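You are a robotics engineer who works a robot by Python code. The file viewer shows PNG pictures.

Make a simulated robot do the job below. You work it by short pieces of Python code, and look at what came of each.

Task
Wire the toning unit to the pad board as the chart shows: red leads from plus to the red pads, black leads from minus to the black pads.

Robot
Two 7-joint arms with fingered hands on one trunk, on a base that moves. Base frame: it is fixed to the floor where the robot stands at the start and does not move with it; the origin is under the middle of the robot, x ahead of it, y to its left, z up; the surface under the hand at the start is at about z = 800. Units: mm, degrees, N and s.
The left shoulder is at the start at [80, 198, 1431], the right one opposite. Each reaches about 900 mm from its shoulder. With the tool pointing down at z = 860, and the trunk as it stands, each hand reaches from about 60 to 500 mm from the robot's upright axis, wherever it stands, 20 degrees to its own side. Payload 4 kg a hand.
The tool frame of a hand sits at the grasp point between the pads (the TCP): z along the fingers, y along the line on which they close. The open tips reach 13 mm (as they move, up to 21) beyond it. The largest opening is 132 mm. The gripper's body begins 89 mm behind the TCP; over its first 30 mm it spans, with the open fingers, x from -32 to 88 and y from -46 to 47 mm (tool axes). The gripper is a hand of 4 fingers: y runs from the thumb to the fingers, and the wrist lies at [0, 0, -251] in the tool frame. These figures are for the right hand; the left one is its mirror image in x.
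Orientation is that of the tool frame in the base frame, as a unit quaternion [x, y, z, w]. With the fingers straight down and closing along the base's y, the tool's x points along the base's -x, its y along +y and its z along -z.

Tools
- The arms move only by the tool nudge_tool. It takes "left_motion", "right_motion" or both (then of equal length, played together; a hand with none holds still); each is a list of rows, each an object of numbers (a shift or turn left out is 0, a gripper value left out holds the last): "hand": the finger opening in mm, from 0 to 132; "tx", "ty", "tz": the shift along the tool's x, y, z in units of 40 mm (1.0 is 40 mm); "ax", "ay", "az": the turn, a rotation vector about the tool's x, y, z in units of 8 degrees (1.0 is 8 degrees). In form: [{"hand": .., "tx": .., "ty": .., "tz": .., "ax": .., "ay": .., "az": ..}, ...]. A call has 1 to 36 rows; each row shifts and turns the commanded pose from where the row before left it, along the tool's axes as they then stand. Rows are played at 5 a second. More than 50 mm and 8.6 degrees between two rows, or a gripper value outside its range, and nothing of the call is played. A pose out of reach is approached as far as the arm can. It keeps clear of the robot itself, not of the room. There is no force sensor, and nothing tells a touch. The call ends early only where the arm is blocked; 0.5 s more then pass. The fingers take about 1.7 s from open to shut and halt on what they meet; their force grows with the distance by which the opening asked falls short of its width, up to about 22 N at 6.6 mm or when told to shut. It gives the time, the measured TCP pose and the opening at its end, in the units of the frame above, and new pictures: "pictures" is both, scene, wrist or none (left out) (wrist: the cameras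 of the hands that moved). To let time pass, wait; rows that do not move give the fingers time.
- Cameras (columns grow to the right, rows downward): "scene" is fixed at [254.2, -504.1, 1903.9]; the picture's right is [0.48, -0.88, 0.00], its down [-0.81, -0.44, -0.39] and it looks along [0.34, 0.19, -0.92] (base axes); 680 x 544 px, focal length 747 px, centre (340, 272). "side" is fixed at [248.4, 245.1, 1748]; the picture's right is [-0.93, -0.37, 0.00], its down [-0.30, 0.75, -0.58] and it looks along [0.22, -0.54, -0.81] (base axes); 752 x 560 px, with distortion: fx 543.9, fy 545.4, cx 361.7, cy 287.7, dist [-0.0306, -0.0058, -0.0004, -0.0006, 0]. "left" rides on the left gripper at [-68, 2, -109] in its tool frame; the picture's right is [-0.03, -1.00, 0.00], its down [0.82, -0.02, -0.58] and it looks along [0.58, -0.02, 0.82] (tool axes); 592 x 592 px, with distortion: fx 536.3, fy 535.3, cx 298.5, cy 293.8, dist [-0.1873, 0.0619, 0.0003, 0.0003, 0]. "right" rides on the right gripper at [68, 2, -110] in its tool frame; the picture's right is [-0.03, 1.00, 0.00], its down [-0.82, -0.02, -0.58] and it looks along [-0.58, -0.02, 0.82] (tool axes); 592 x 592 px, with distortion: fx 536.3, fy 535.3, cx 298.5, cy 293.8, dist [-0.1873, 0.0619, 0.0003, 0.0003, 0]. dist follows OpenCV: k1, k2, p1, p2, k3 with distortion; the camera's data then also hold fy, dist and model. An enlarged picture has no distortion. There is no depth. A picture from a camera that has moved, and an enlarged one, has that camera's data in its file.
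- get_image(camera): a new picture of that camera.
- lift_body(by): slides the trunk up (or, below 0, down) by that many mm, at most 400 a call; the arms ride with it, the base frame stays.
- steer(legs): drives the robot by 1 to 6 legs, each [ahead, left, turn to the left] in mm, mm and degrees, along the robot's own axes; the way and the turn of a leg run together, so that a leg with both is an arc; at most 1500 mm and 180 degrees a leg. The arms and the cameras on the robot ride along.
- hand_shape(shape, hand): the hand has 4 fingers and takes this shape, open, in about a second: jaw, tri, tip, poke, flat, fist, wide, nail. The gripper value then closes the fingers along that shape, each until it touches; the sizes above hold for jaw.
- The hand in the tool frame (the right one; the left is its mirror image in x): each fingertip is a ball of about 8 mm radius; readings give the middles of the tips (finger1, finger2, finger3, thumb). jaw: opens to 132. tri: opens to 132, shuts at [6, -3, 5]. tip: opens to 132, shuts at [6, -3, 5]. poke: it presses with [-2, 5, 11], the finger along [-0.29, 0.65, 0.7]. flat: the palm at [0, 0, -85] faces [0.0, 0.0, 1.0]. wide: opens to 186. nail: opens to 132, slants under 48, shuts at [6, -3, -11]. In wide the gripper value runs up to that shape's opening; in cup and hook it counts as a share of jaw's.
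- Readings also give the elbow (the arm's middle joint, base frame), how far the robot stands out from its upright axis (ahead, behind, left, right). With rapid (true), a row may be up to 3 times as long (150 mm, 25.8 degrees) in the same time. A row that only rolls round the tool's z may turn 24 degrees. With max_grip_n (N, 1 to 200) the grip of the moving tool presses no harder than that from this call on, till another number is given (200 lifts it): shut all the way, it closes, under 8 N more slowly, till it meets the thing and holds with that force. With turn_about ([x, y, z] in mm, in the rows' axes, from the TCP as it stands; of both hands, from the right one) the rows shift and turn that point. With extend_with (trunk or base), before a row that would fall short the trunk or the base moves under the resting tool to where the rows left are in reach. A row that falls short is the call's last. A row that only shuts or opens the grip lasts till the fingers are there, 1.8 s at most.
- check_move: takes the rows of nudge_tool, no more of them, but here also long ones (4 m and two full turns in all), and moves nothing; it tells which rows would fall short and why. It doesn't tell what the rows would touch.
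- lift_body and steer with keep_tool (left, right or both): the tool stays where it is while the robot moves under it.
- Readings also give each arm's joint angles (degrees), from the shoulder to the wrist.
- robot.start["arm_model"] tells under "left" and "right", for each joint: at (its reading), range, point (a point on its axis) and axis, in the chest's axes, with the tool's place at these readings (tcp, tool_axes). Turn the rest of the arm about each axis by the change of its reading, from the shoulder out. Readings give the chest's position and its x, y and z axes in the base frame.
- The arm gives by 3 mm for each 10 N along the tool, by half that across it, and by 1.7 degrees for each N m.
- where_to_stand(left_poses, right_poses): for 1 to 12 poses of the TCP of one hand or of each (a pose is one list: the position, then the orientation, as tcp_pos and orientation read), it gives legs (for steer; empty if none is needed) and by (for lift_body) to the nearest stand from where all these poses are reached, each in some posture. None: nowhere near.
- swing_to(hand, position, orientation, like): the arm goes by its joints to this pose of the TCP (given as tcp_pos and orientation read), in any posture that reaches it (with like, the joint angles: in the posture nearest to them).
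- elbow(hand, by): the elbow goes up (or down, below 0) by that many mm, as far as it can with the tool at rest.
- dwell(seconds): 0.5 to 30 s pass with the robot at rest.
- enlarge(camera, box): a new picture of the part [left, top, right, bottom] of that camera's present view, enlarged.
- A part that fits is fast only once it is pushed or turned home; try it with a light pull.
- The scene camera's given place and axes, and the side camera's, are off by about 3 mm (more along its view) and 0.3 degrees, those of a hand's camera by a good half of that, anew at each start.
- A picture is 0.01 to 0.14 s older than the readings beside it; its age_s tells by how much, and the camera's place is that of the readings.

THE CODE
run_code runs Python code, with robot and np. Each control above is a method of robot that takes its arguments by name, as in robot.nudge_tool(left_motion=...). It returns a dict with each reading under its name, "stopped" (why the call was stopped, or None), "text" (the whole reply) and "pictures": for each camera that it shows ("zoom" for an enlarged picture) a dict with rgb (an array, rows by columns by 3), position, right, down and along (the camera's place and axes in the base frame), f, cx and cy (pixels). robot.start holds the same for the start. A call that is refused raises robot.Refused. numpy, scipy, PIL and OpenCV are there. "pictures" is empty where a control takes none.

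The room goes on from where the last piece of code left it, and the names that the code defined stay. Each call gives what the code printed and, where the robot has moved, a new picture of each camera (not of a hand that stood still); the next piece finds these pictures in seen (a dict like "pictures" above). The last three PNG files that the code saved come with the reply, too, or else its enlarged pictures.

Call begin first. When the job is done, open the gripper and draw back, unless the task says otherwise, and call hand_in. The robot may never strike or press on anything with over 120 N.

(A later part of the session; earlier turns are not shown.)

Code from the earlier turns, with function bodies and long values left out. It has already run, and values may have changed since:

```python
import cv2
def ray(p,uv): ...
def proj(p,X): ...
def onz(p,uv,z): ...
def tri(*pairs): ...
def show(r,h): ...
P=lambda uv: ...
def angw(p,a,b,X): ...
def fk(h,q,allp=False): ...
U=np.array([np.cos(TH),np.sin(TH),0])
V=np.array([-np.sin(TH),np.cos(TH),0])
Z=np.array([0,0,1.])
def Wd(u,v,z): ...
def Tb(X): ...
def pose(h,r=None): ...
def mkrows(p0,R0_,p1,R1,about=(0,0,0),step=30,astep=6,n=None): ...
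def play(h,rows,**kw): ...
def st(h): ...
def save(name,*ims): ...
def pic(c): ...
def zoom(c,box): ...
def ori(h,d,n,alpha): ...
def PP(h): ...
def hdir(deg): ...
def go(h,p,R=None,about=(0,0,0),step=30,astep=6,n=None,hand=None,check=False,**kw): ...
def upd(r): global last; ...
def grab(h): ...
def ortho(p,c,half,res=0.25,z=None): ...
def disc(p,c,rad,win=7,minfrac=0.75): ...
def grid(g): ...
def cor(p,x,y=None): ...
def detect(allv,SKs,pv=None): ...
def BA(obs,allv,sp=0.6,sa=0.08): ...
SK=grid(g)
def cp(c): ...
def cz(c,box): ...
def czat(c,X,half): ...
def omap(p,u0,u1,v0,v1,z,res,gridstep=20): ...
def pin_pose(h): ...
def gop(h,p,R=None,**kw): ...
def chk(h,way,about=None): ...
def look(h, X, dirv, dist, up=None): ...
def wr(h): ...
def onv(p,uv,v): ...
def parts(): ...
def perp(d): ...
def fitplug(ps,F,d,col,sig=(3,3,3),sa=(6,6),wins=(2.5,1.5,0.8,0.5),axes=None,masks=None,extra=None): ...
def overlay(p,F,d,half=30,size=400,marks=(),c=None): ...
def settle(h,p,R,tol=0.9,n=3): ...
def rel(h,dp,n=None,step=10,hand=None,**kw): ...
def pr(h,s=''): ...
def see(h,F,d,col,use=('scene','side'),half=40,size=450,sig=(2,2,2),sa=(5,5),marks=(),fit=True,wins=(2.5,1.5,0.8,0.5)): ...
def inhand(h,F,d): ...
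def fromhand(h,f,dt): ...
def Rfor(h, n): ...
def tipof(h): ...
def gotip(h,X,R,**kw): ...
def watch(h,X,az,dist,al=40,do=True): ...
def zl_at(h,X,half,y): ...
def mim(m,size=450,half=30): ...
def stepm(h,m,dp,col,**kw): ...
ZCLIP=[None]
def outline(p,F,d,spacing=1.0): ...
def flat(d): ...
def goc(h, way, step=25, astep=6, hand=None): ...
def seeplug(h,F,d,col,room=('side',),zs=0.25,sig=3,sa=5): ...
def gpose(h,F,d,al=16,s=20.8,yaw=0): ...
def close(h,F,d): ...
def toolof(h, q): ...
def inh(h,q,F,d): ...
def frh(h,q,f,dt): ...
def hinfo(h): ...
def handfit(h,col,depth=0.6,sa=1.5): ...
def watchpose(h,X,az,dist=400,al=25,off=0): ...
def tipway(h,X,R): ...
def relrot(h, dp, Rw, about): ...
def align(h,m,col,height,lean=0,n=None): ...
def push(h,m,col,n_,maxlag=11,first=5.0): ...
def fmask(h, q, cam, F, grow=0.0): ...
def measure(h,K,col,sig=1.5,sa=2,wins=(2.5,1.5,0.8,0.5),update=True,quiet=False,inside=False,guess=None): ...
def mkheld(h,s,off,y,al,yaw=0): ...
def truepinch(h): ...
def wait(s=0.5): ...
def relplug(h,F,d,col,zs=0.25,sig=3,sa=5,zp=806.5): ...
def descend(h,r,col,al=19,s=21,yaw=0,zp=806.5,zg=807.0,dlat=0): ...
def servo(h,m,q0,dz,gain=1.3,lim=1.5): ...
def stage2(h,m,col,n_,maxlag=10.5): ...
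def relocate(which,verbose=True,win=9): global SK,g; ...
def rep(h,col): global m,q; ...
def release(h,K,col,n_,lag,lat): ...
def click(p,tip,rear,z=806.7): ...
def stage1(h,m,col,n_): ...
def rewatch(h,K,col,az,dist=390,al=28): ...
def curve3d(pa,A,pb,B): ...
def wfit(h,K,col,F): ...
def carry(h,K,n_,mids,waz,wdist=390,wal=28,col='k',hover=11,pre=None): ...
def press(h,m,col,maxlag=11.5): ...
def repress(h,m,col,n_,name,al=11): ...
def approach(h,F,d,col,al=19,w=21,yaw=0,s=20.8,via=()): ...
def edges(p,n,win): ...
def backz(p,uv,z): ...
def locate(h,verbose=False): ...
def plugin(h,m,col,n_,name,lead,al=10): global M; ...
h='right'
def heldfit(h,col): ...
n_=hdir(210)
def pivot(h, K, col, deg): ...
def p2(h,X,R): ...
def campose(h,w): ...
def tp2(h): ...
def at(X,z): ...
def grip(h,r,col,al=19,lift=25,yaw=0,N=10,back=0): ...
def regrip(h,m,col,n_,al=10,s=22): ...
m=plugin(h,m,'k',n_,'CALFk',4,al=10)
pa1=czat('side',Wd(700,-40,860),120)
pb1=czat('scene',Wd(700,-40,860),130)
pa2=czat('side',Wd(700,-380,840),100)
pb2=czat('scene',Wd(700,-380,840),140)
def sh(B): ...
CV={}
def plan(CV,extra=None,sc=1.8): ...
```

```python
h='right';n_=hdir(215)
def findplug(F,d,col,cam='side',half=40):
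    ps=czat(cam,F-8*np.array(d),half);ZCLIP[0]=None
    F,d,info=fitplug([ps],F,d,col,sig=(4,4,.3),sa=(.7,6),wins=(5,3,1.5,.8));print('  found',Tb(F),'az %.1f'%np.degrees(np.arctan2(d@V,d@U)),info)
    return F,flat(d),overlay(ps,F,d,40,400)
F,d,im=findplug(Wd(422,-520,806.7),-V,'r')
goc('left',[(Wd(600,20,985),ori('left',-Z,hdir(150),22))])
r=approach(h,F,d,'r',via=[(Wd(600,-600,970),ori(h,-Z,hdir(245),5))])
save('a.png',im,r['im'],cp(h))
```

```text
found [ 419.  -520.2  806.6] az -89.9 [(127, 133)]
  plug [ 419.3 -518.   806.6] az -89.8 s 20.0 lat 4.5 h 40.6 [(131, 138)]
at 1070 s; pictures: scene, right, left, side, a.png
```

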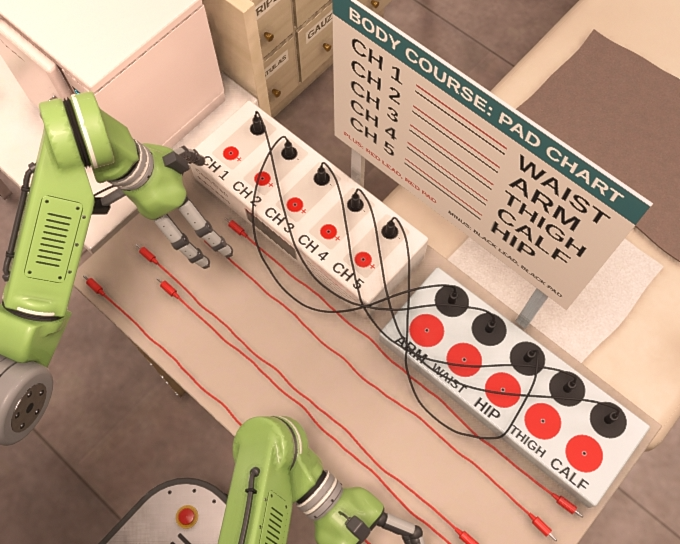

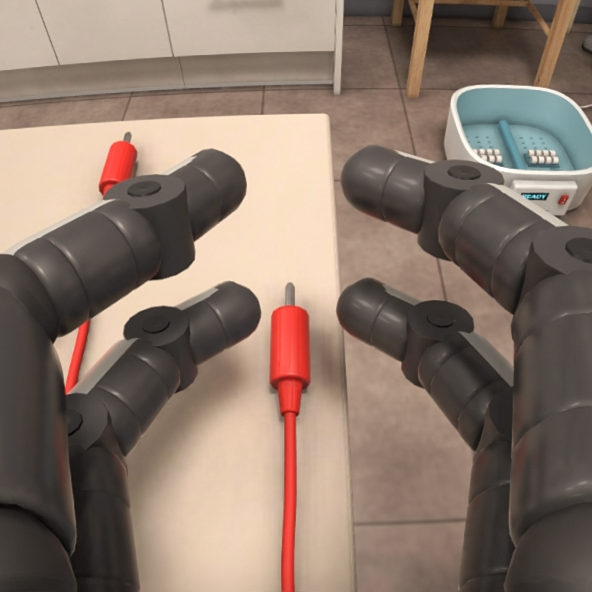

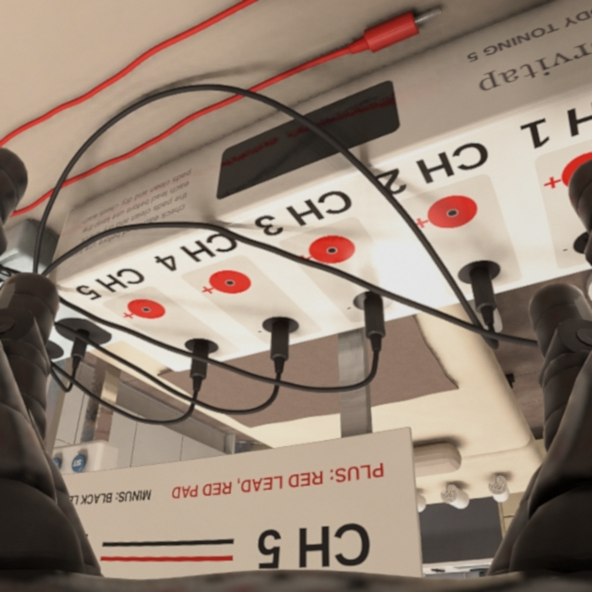

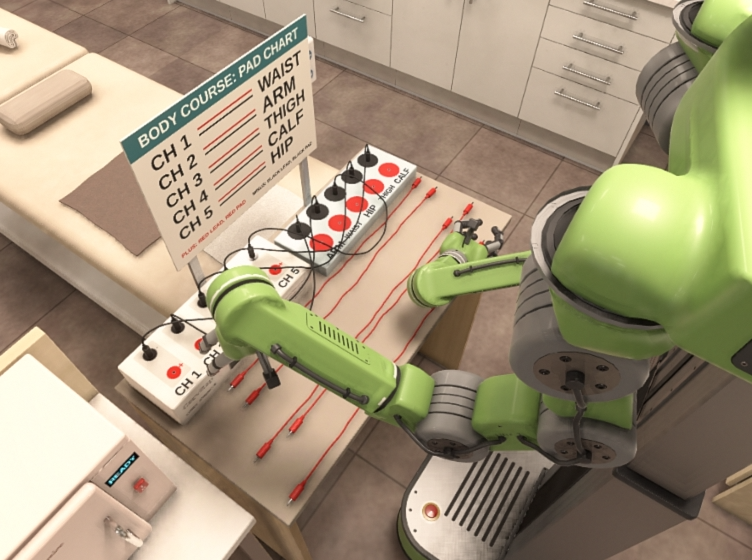

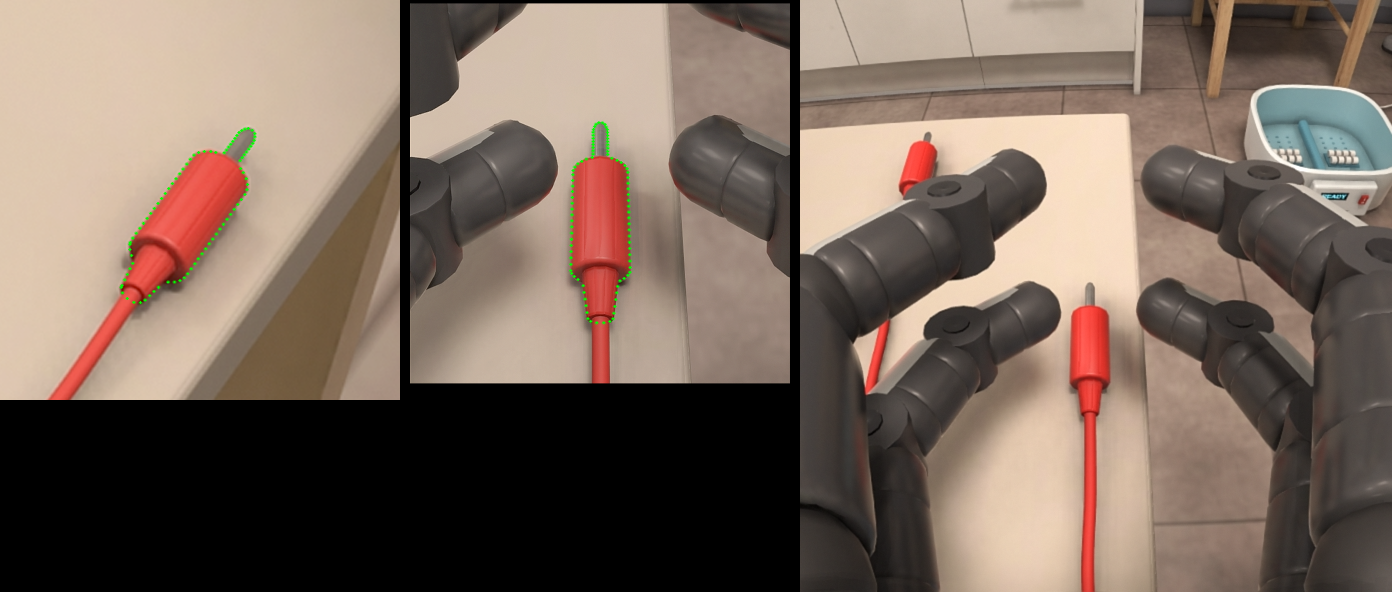

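```python
r=descend(h,r,'r',s=21.5);im=grip(h,r,'r')
K=SK['ARMr']
q,Rg=pin_pose(h)
goc(h,[(q+35*Z+25*U+8*V,Rg),(Wd(530,-475,890),Rg),(Wd(600,-430,925),Rfor(h,hdir(255))),(Wd(640,-370,935),Rfor(h,hdir(225))),tipway(h,K+60*Z+35*hdir(240),Rfor(h,n_))],step=20,astep=5)
goc('left',[watchpose('left',K+15*Z,160,380,al=27)],hand=132);wait()
save('a.png',im,cp('left'),cp('right'))
```

```text
plug [ 418.9 -517.7  806.3] az -89.6 s 20.6 lat -2.1 h 17.2 [(132, 135)]
  plug [ 420.1 -518.7  806.5] az -89.8 s 22.5 lat 0.1 h 8.4 [(125, 134)]
  held s 22.2 off -2.8 y -0.6 alpha 19.9 yaw 0.8 [(102, 135)] [[-18.5, 11.5, 5.1], [-17.7, -12.7, 5.1]]
at 1090 s; pictures: scene, right, left, side, a.png
```

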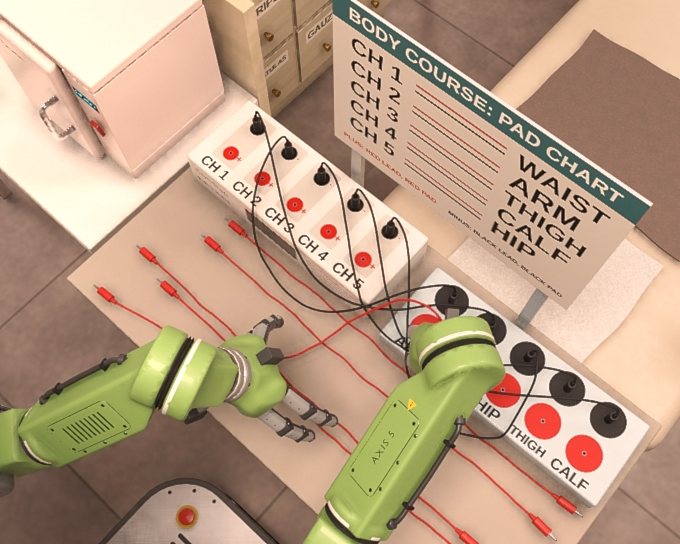

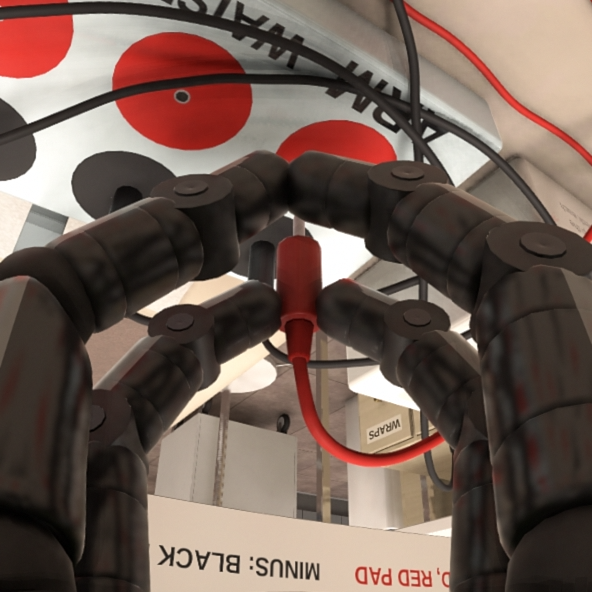

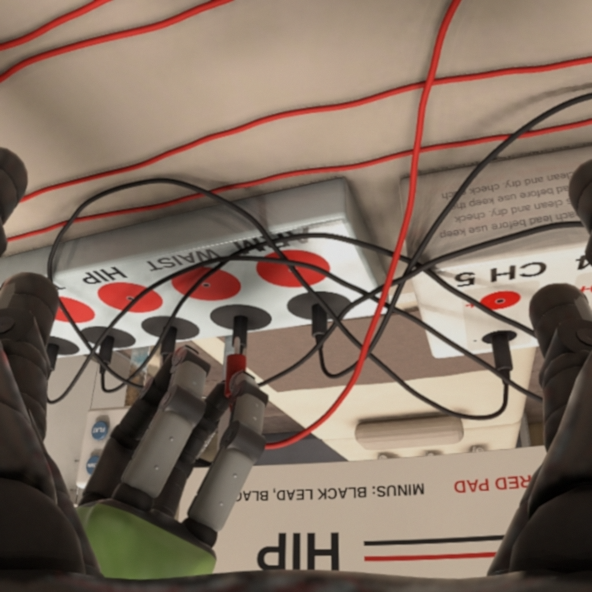

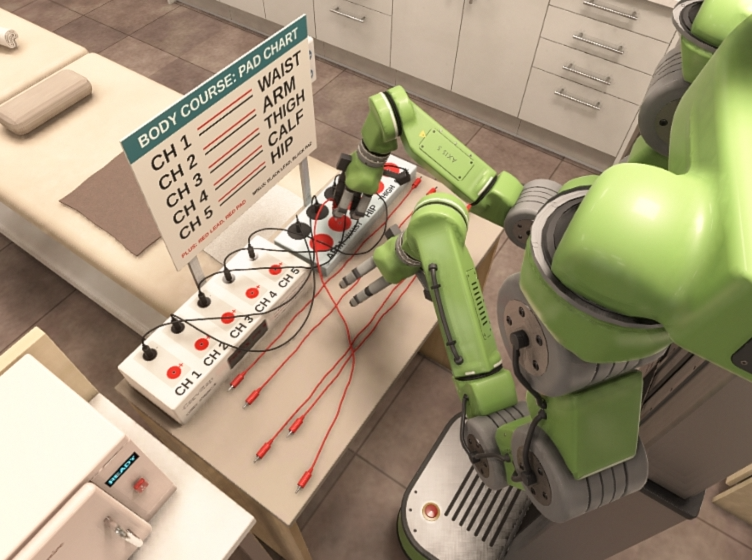

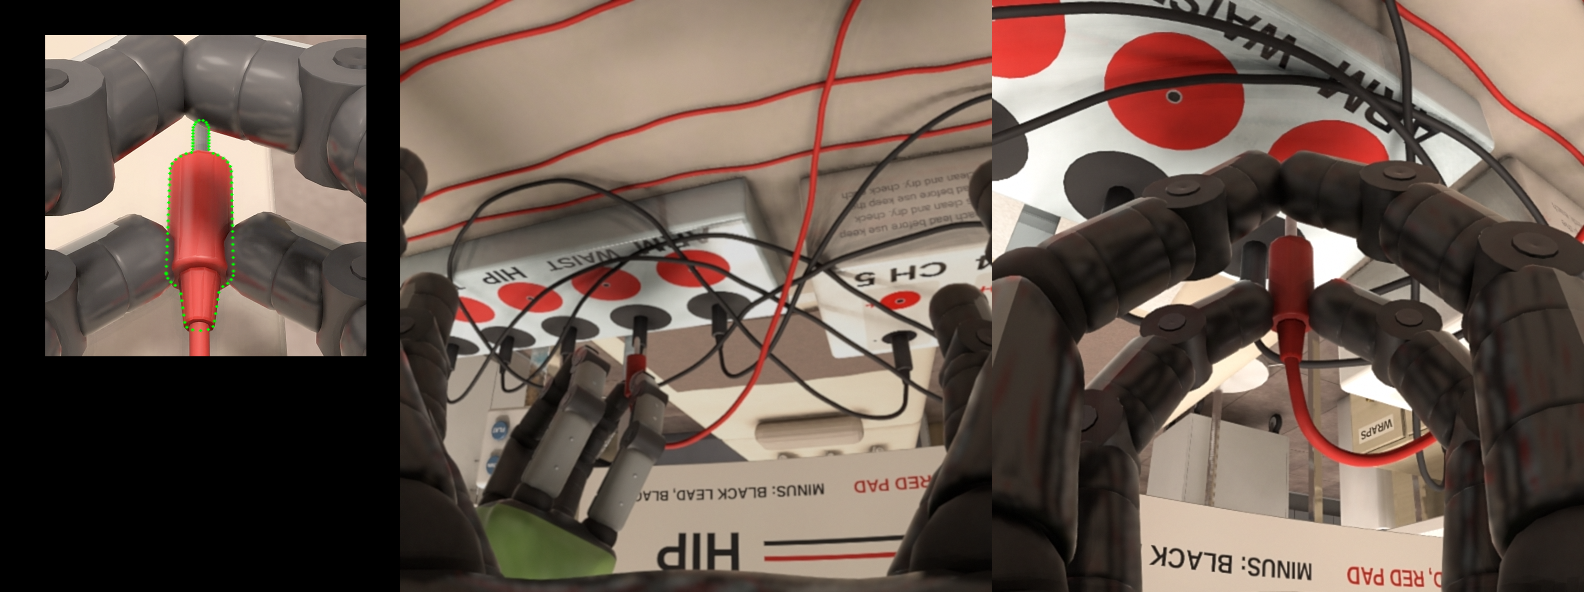

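```python
n_=hdir(228)
goc(h,[tipway(h,K+50*Z+25*hdir(240),Rfor(h,n_))],step=10)
goc('left',[watchpose('left',K+15*Z,170,375,al=23)]);wait()
im0=czat('left',K+15*Z,80)
goc(h,[tipway(h,K+25*Z+8*hdir(250),Rfor(h,n_)),tipway(h,K+12*Z,Rfor(h,n_))],step=8);wait()
m=measure(h,K,'r',sig=2,wins=(3.5,2.5,1.5,0.8,0.5))
save('a.png',im0,mim(m,400,30))
```

```text
tip [-1.9 -1.1 12.5] tilt [-1.5 -1. ] [(102, 138), (73, 142)] discs 5 8 | byhand [-1.9 -1.1 12.5] s 21.8 off -2.8 y -0.7 alpha 21.6 yaw 0.7
at 1098 s; pictures: scene, right, left, side, a.png
```

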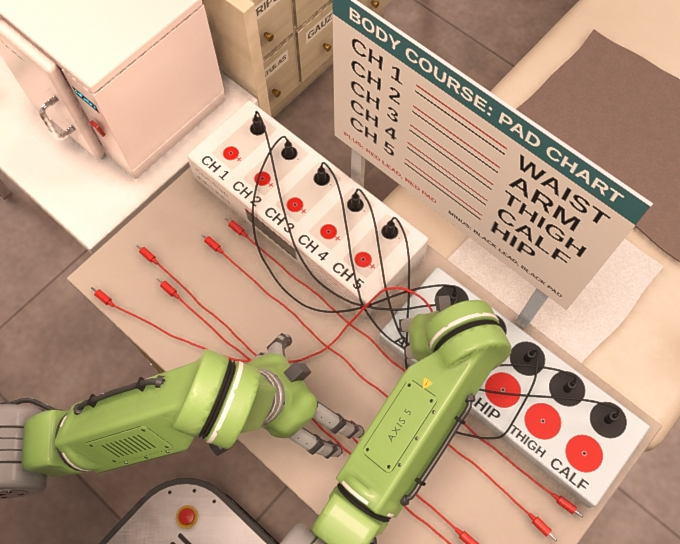

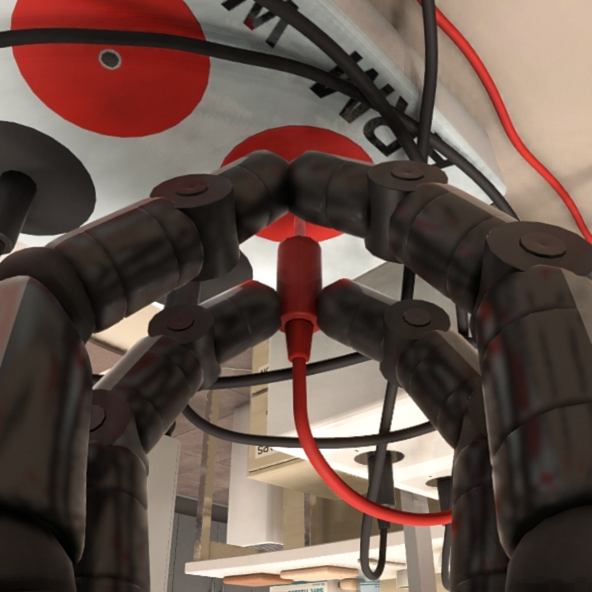

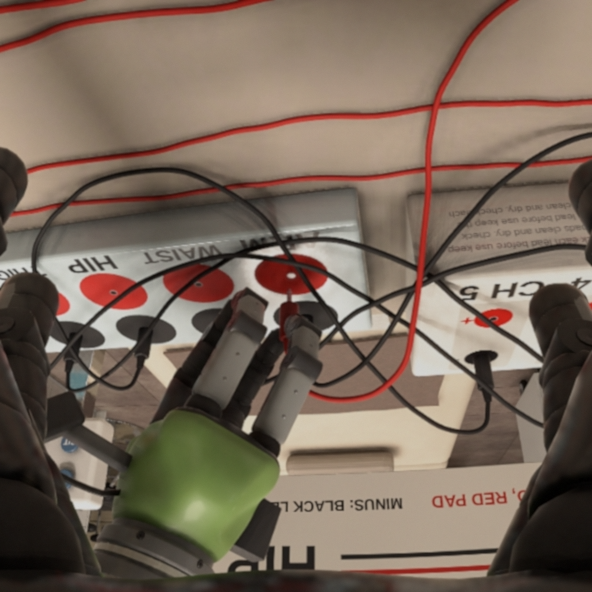

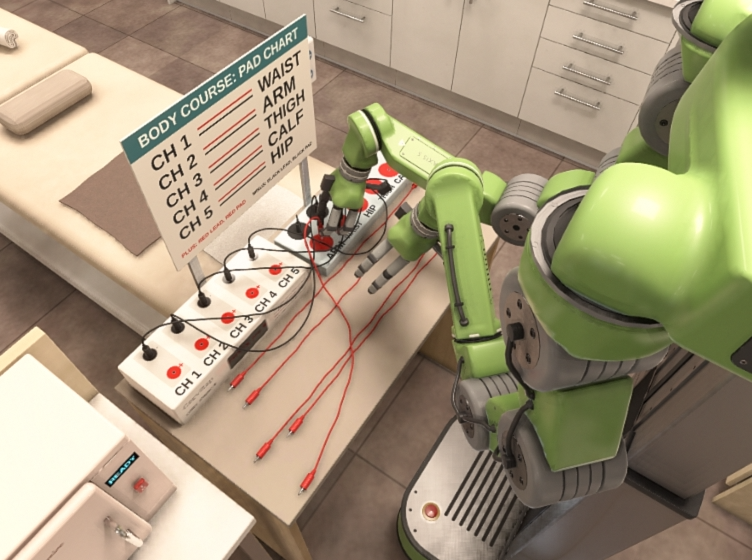

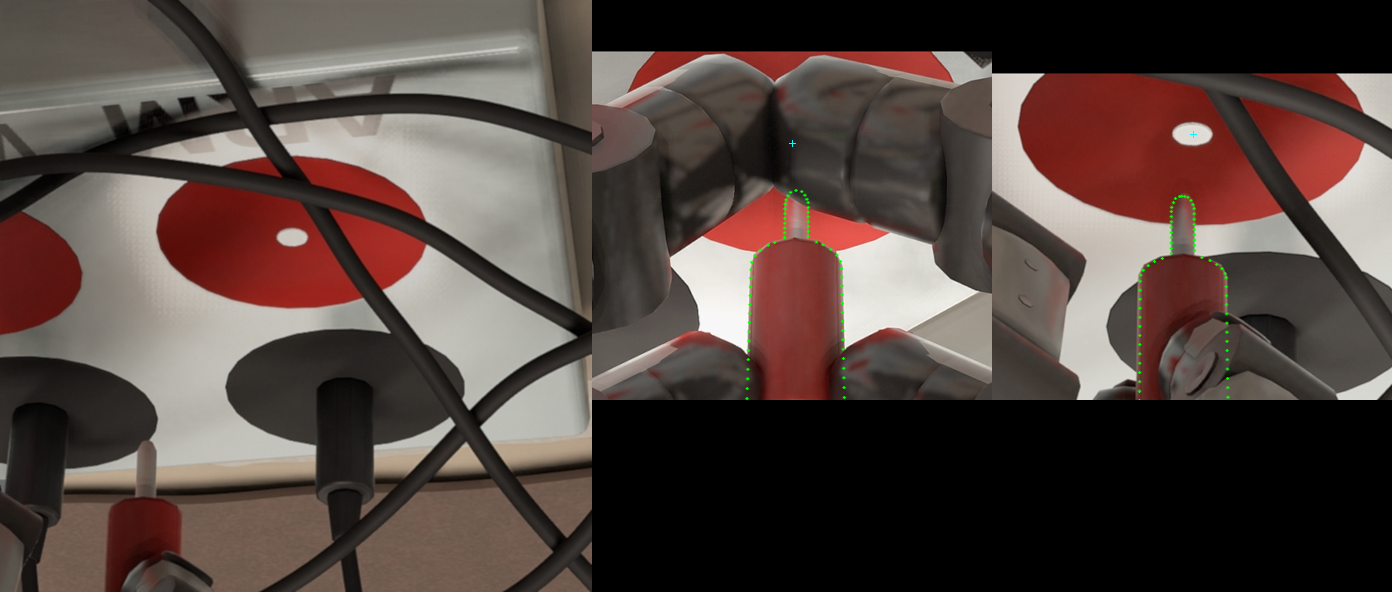

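```python
m=plugin(h,m,'r',n_,'ARMr',10,al=10)
```

```text
tip [0.7 0.4 2.2] tilt [0.9 0.6] [(107, 137), (58, 140)] discs 4 8 | byhand [0.7 0.4 2.2] s 21.9 off -3.3 y -0.7 alpha 20.8 yaw 0.6
  tip [-0.1 -0.1  2.3] tilt [0.2 0.1] [(105, 137), (61, 139)] discs 5 7 | byhand [-0.1 -0.1  2.3] s 21.4 off -2.5 y -0.7 alpha 20.7 yaw 0.5
  s1 depth -1.5 lag 1.5 [ 0.2 -0.4];  s1 depth -3.6 lag 2.4 [0.2 0.1];  s1 depth -6.3 lag 2.7 [-0.4 -0. ];  s1 depth -7.3 lag 3.7 [-0.1  0.3];
  tip [-0.1 -0.1 -7.1] tilt [-0.9 -1.4] [(72, 106), (27, 108)] discs 4 7 | byhand [-0.   0.3 -7.2] s 21.4 off -2.5 y -0.7 alpha 20.7 yaw 0.5
  regrip: tilt free [-0.8 -0.1] gripped [-0.6  0.8] now [-0.6  0.8] depth -6.9 [(62, 98), (64, 110)]
  lag/hand/depth/tilt 2.6/-7.3/-7.0/0.6 4.6/-8.4/-7.4/0.9 5.7/-9.2/-8.2/1.3 7.0/-9.9/-8.8/0.9 8.1/-10.4/-9.1/1.1 6.2/-13.9/-12.7/0.9 7.1/-14.7/-13.2/0.6 8.4/-14.9/-13.2/0.3 9.9/-15.0/-12.9/0.8 11.1/-15.5/-13.1/0.3
  tip [ -0.1  -0.1 -13.6] tilt [-0.5 -0.4] [(80, 100), (19, 102)] discs 5 5 | byhand [-15.5 -17.   -2.3] s 22.0 off -0.0 y 0.0 alpha 10.0 yaw 0.0
  board moved [-0.04, 0.01, -0.02] n 13 rms 0.02
at 1138 s; pictures: scene, right, side, a.png
```

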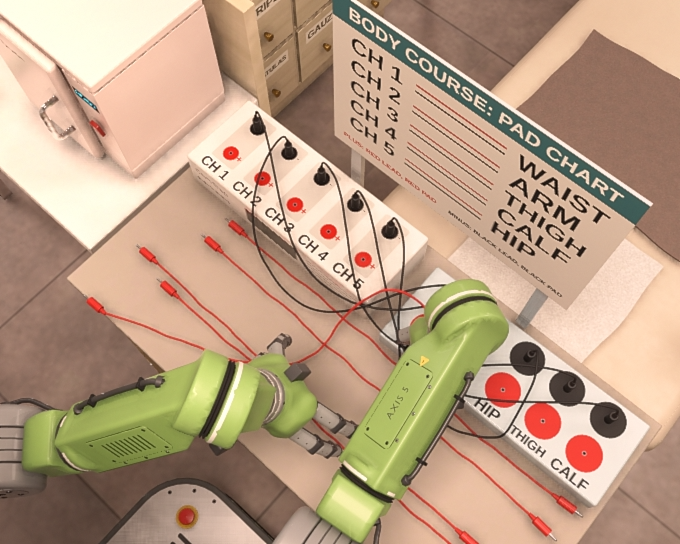

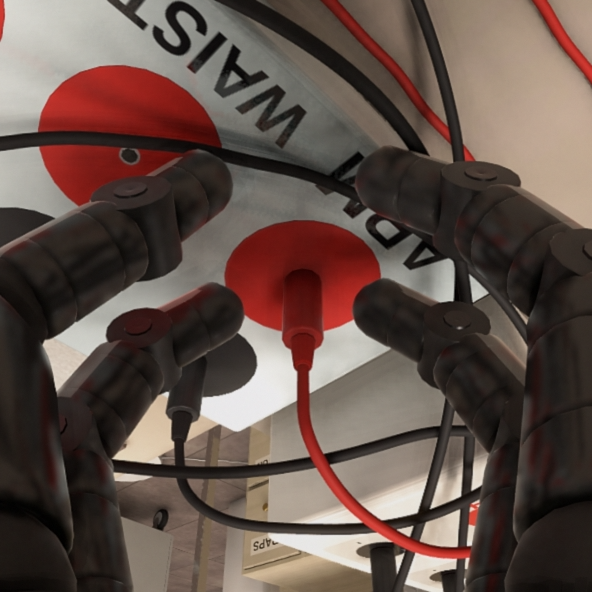

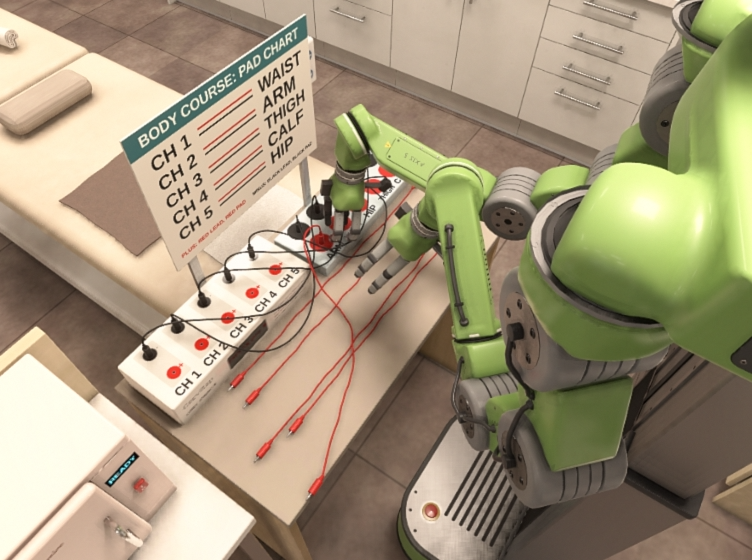

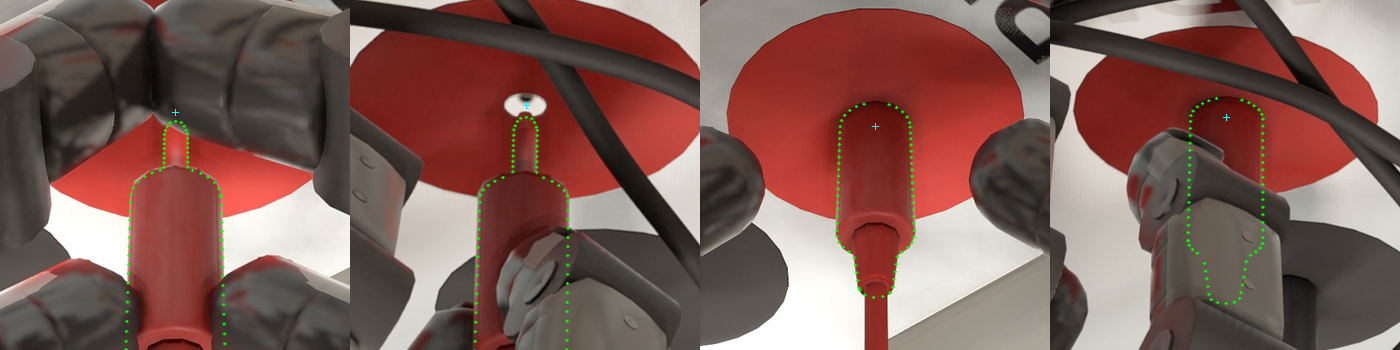

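```python
pa=czat('side',Wd(420,90,806),60);pb=czat('scene',Wd(420,90,806),60)
save('a.png',pa,pb)
save('b.png',omap(pa,370,470,0,190,804,0.25,20))
```

```text
at 1138 s; pictures: a.png, b.png
```

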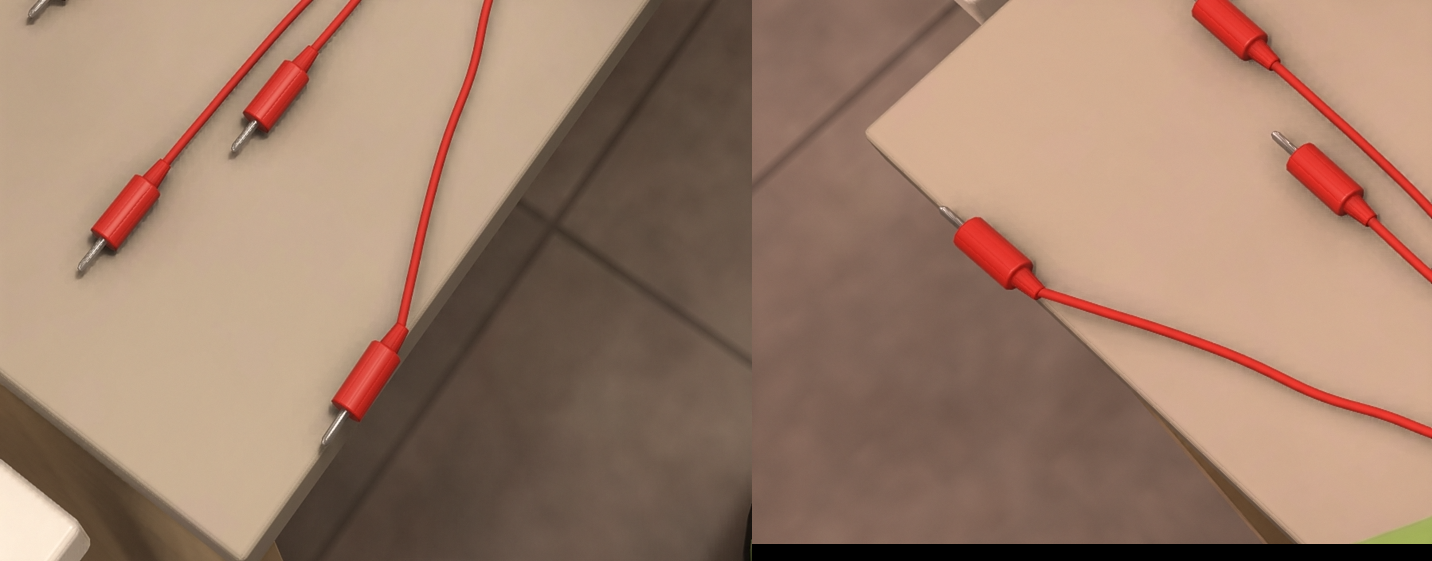

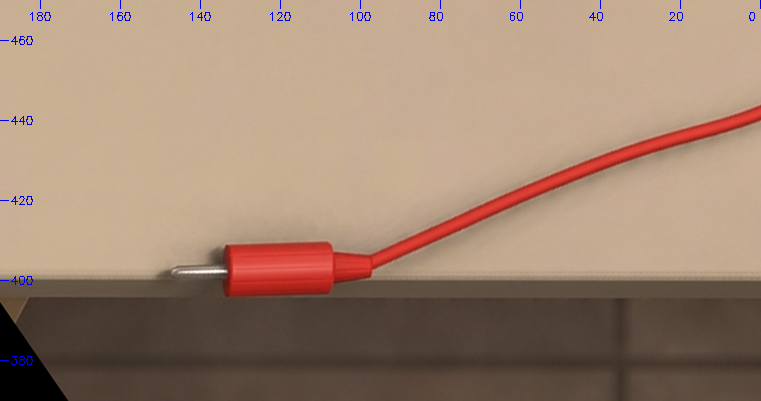

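```python
F,d=click(pa,(324,447),(402,326));F,d,im=findplug(F,d,'r')
st('left')
h='left'
q,R_=pin_pose(h)
r=approach(h,F,d,'r',w=24,via=[(q+20*Z+80*V+20*U,ori(h,-Z,hdir(155),20)),(Wd(570,0,990),ori(h,-Z,hdir(125),5))])
save('a.png',im,r['im'],cp(h))
```

```text
found [401.8 134.2 806.7] az 91.8 [(132, 148)]
left t 1137.7 uvz [ 493.7 -257.2  971.7] z [0.382, -0.073, -0.921] x [0.906, -0.171, 0.388] w 130.6 q [-43.4, -23.2, 48.9, 101.7, 115.4, 137.2, 64.9] elb [ 200.7  -59.6 1047.3]
  plug [400.6 135.2 806.7] az 91.7 s 22.7 lat -1.0 h 38.5 [(128, 138)]
at 1148 s; pictures: scene, left, side, a.png
```

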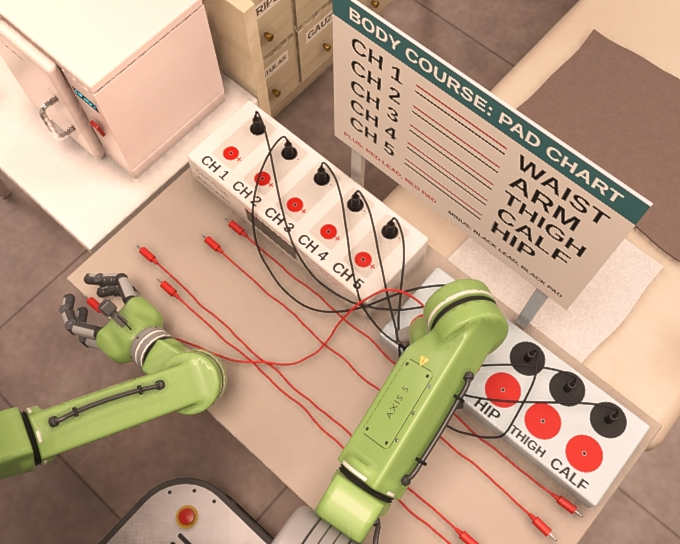

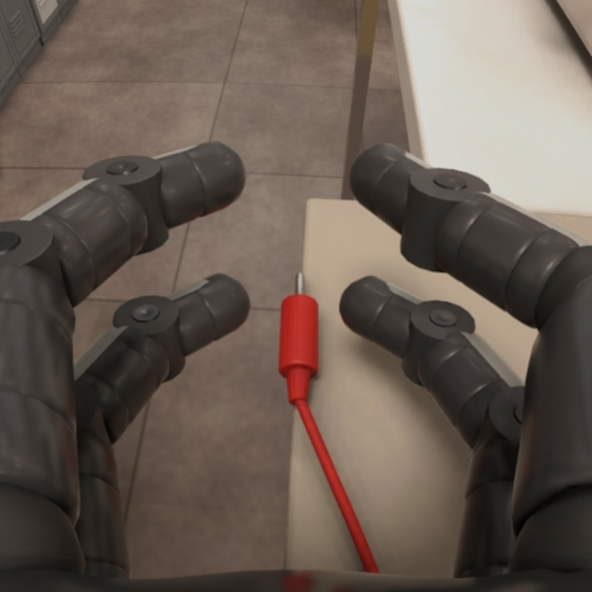

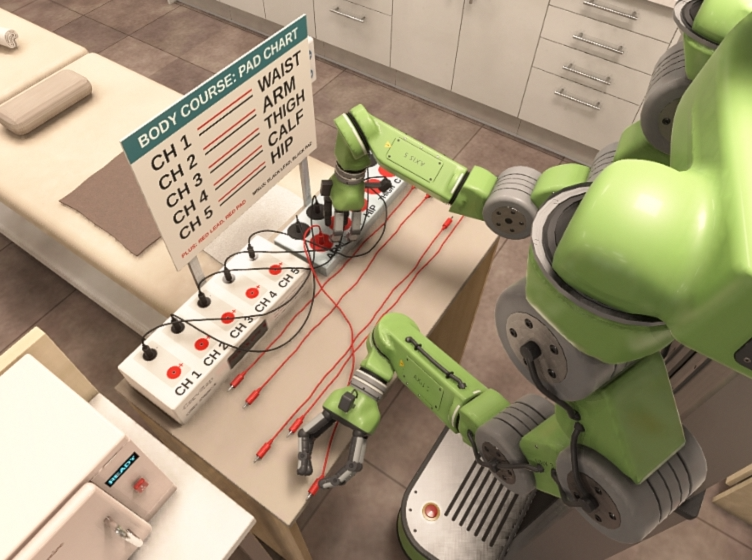

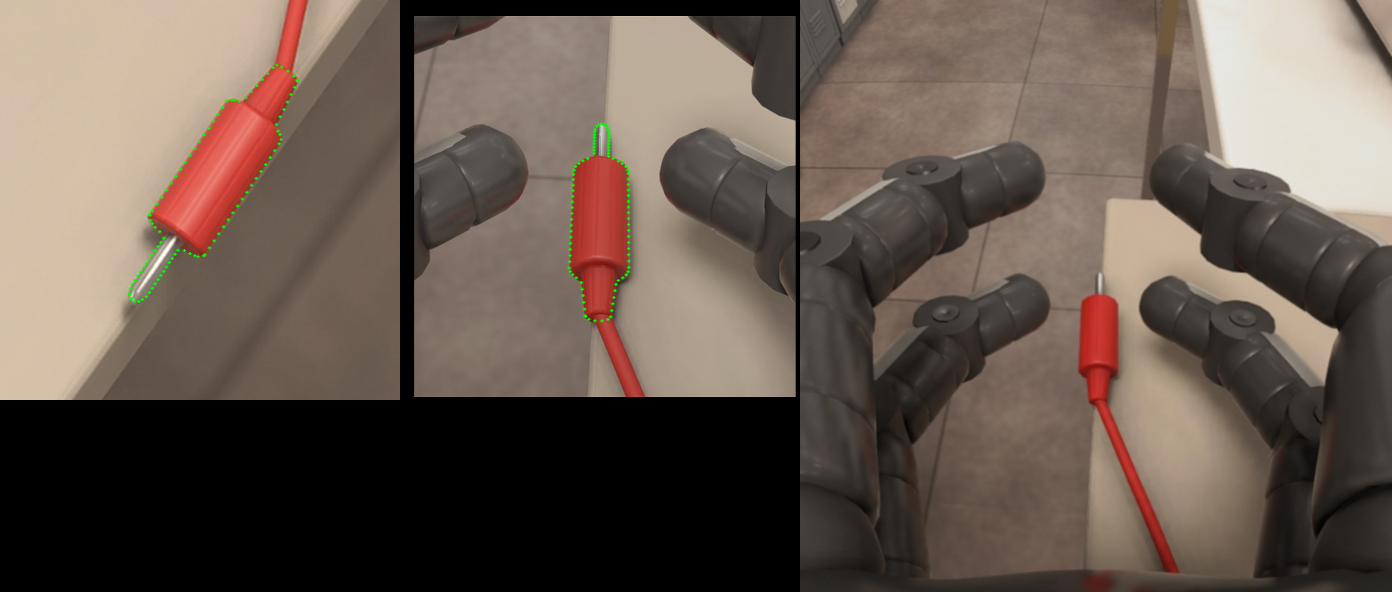

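```python
r=descend(h,r,'r',s=20,dlat=-0.7,zg=807.3)
im0=r['im']
im=grip(h,r,'r',lift=6,N=8,back=8*U)
save('a.png',im0,im,cp(h))
```

```text
plug [400.8 135.3 806.7] az 91.9 s 19.9 lat -1.1 h 17.7 [(127, 137)]
  plug [401.6 134.8 806.5] az 91.8 s 18.8 lat 1.4 h 6.4 [(127, 135)]
  held s 21.7 off -1.0 y 0.9 alpha 19.8 yaw 0.7 [(116, 135)] [[18.3, 12.1, 6.2], [18.2, -11.6, 5.8]]
at 1155 s; pictures: scene, left, side, a.png
```

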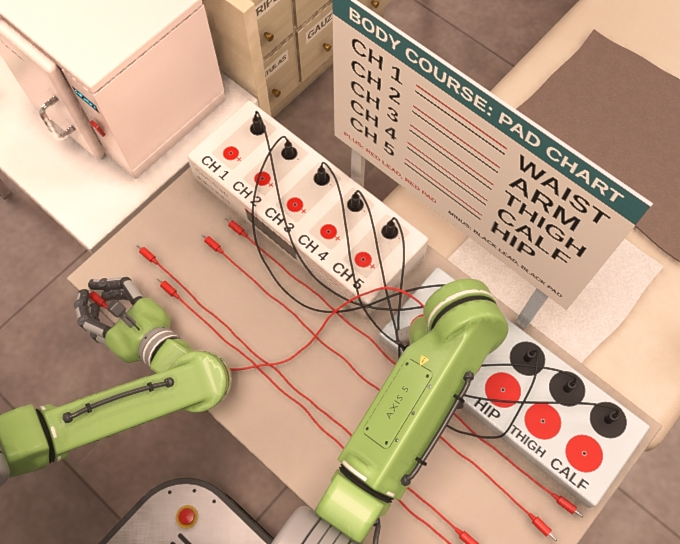

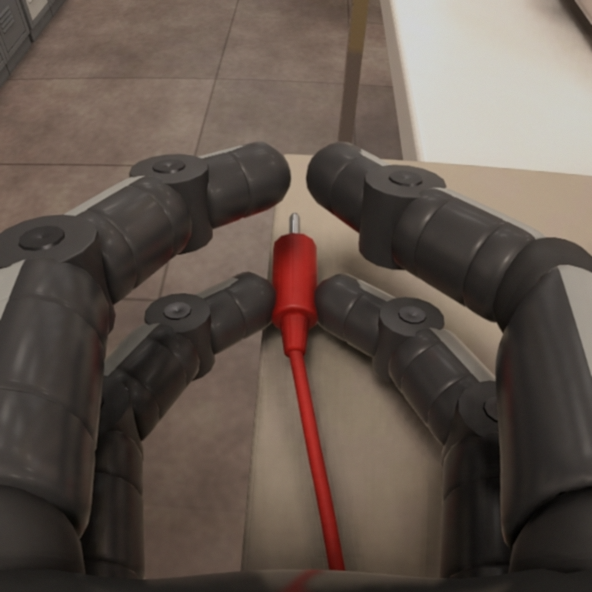

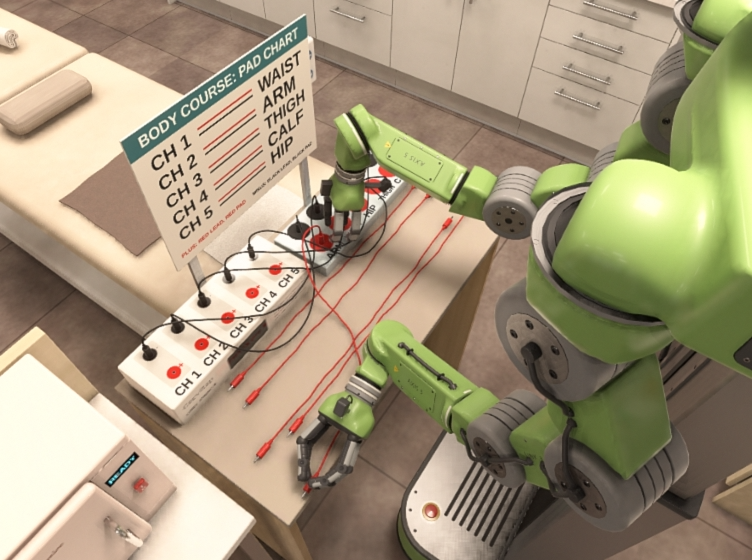

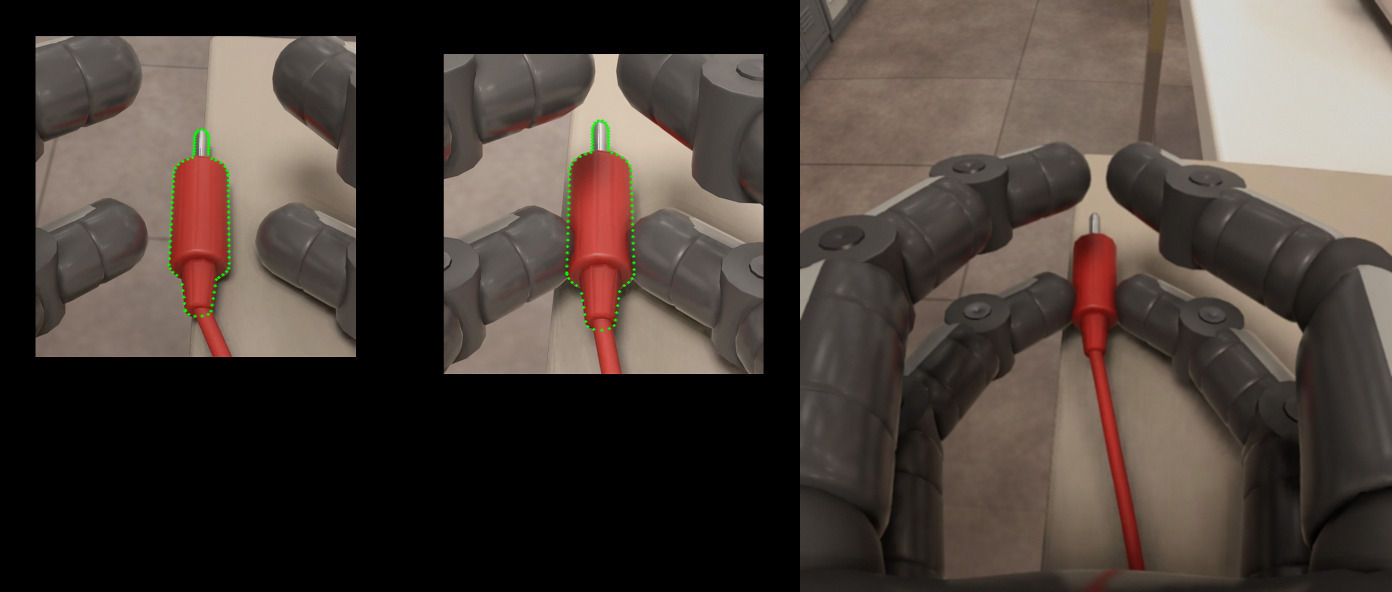

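```python
q,Rg=pin_pose(h)
goc(h,[(Wd(452,119,814),Rg)],step=10);wait()
rel(h,(808.6-pin_pose(h)[0][2])*Z,step=3);wait()
play(h,[{'hand':26},{},{}],max_grip_n=200);wait()
im0=cp(h)
rel('right',30*n_+65*Z,step=15);wait()
rel(h,35*Z,step=10);wait(1.0)
save('a.png',im0,cp(h),cp('right'))
```

```text
at 1165 s; pictures: scene, right, left, side, a.png
```

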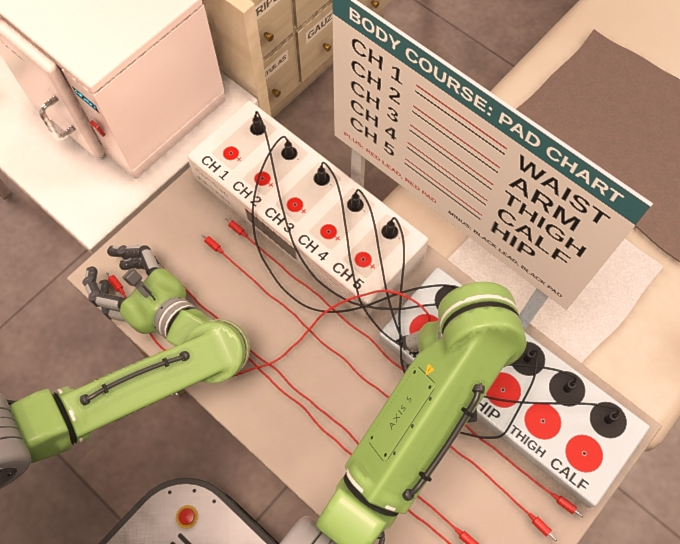

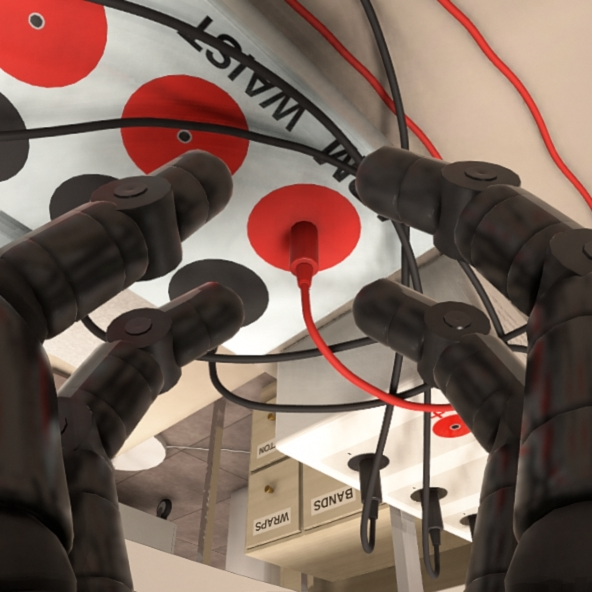

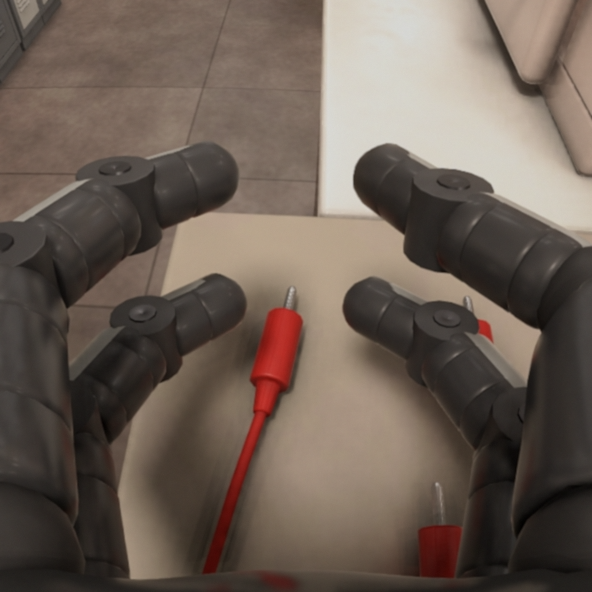

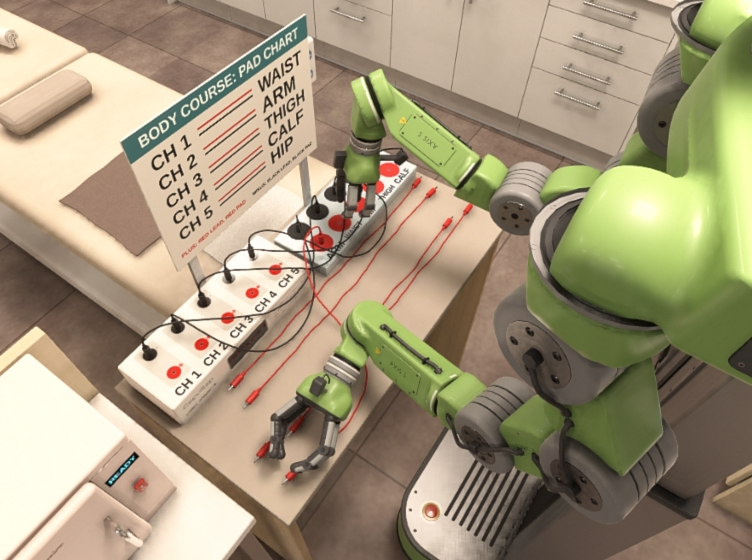

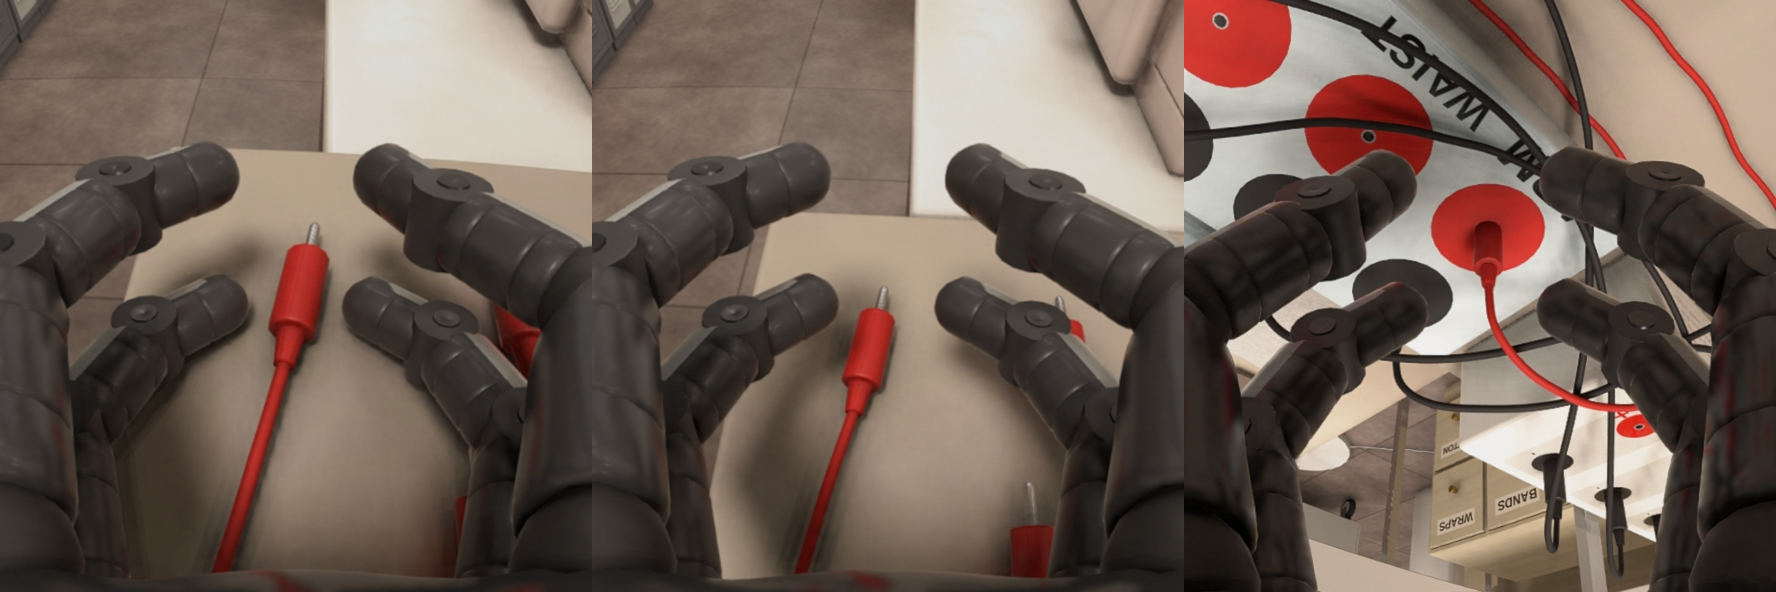

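```python
goc('left',[(Wd(520,100,905),pose('left')[1]),(Wd(590,60,950),ori('left',V,Z,75)),(Wd(600,20,985),ori('left',-Z,hdir(150),22))],step=22,astep=5.5)
h='right';pR0=cp('right')
goc(h,[(Wd(620,-480,960),ori(h,-Z,hdir(235),5))],step=22)
F,d,im=findplug(Wd(493,-611,806.7),-V,'r')
pS0=czat('scene',SK['WAISTr'],90)
r=approach(h,F,d,'r')
save('a.png',im,r['im'],cp(h));save('b.png',pR0,pS0)
```

```text
found [ 496.  -611.5  806.6] az -88.5 [(126, 130)]
  plug [ 496.2 -608.5  806.5] az -88.4 s 15.7 lat 0.8 h 39.7 [(137, 140)]
at 1179 s; pictures: scene, right, left, side, a.png, b.png
```

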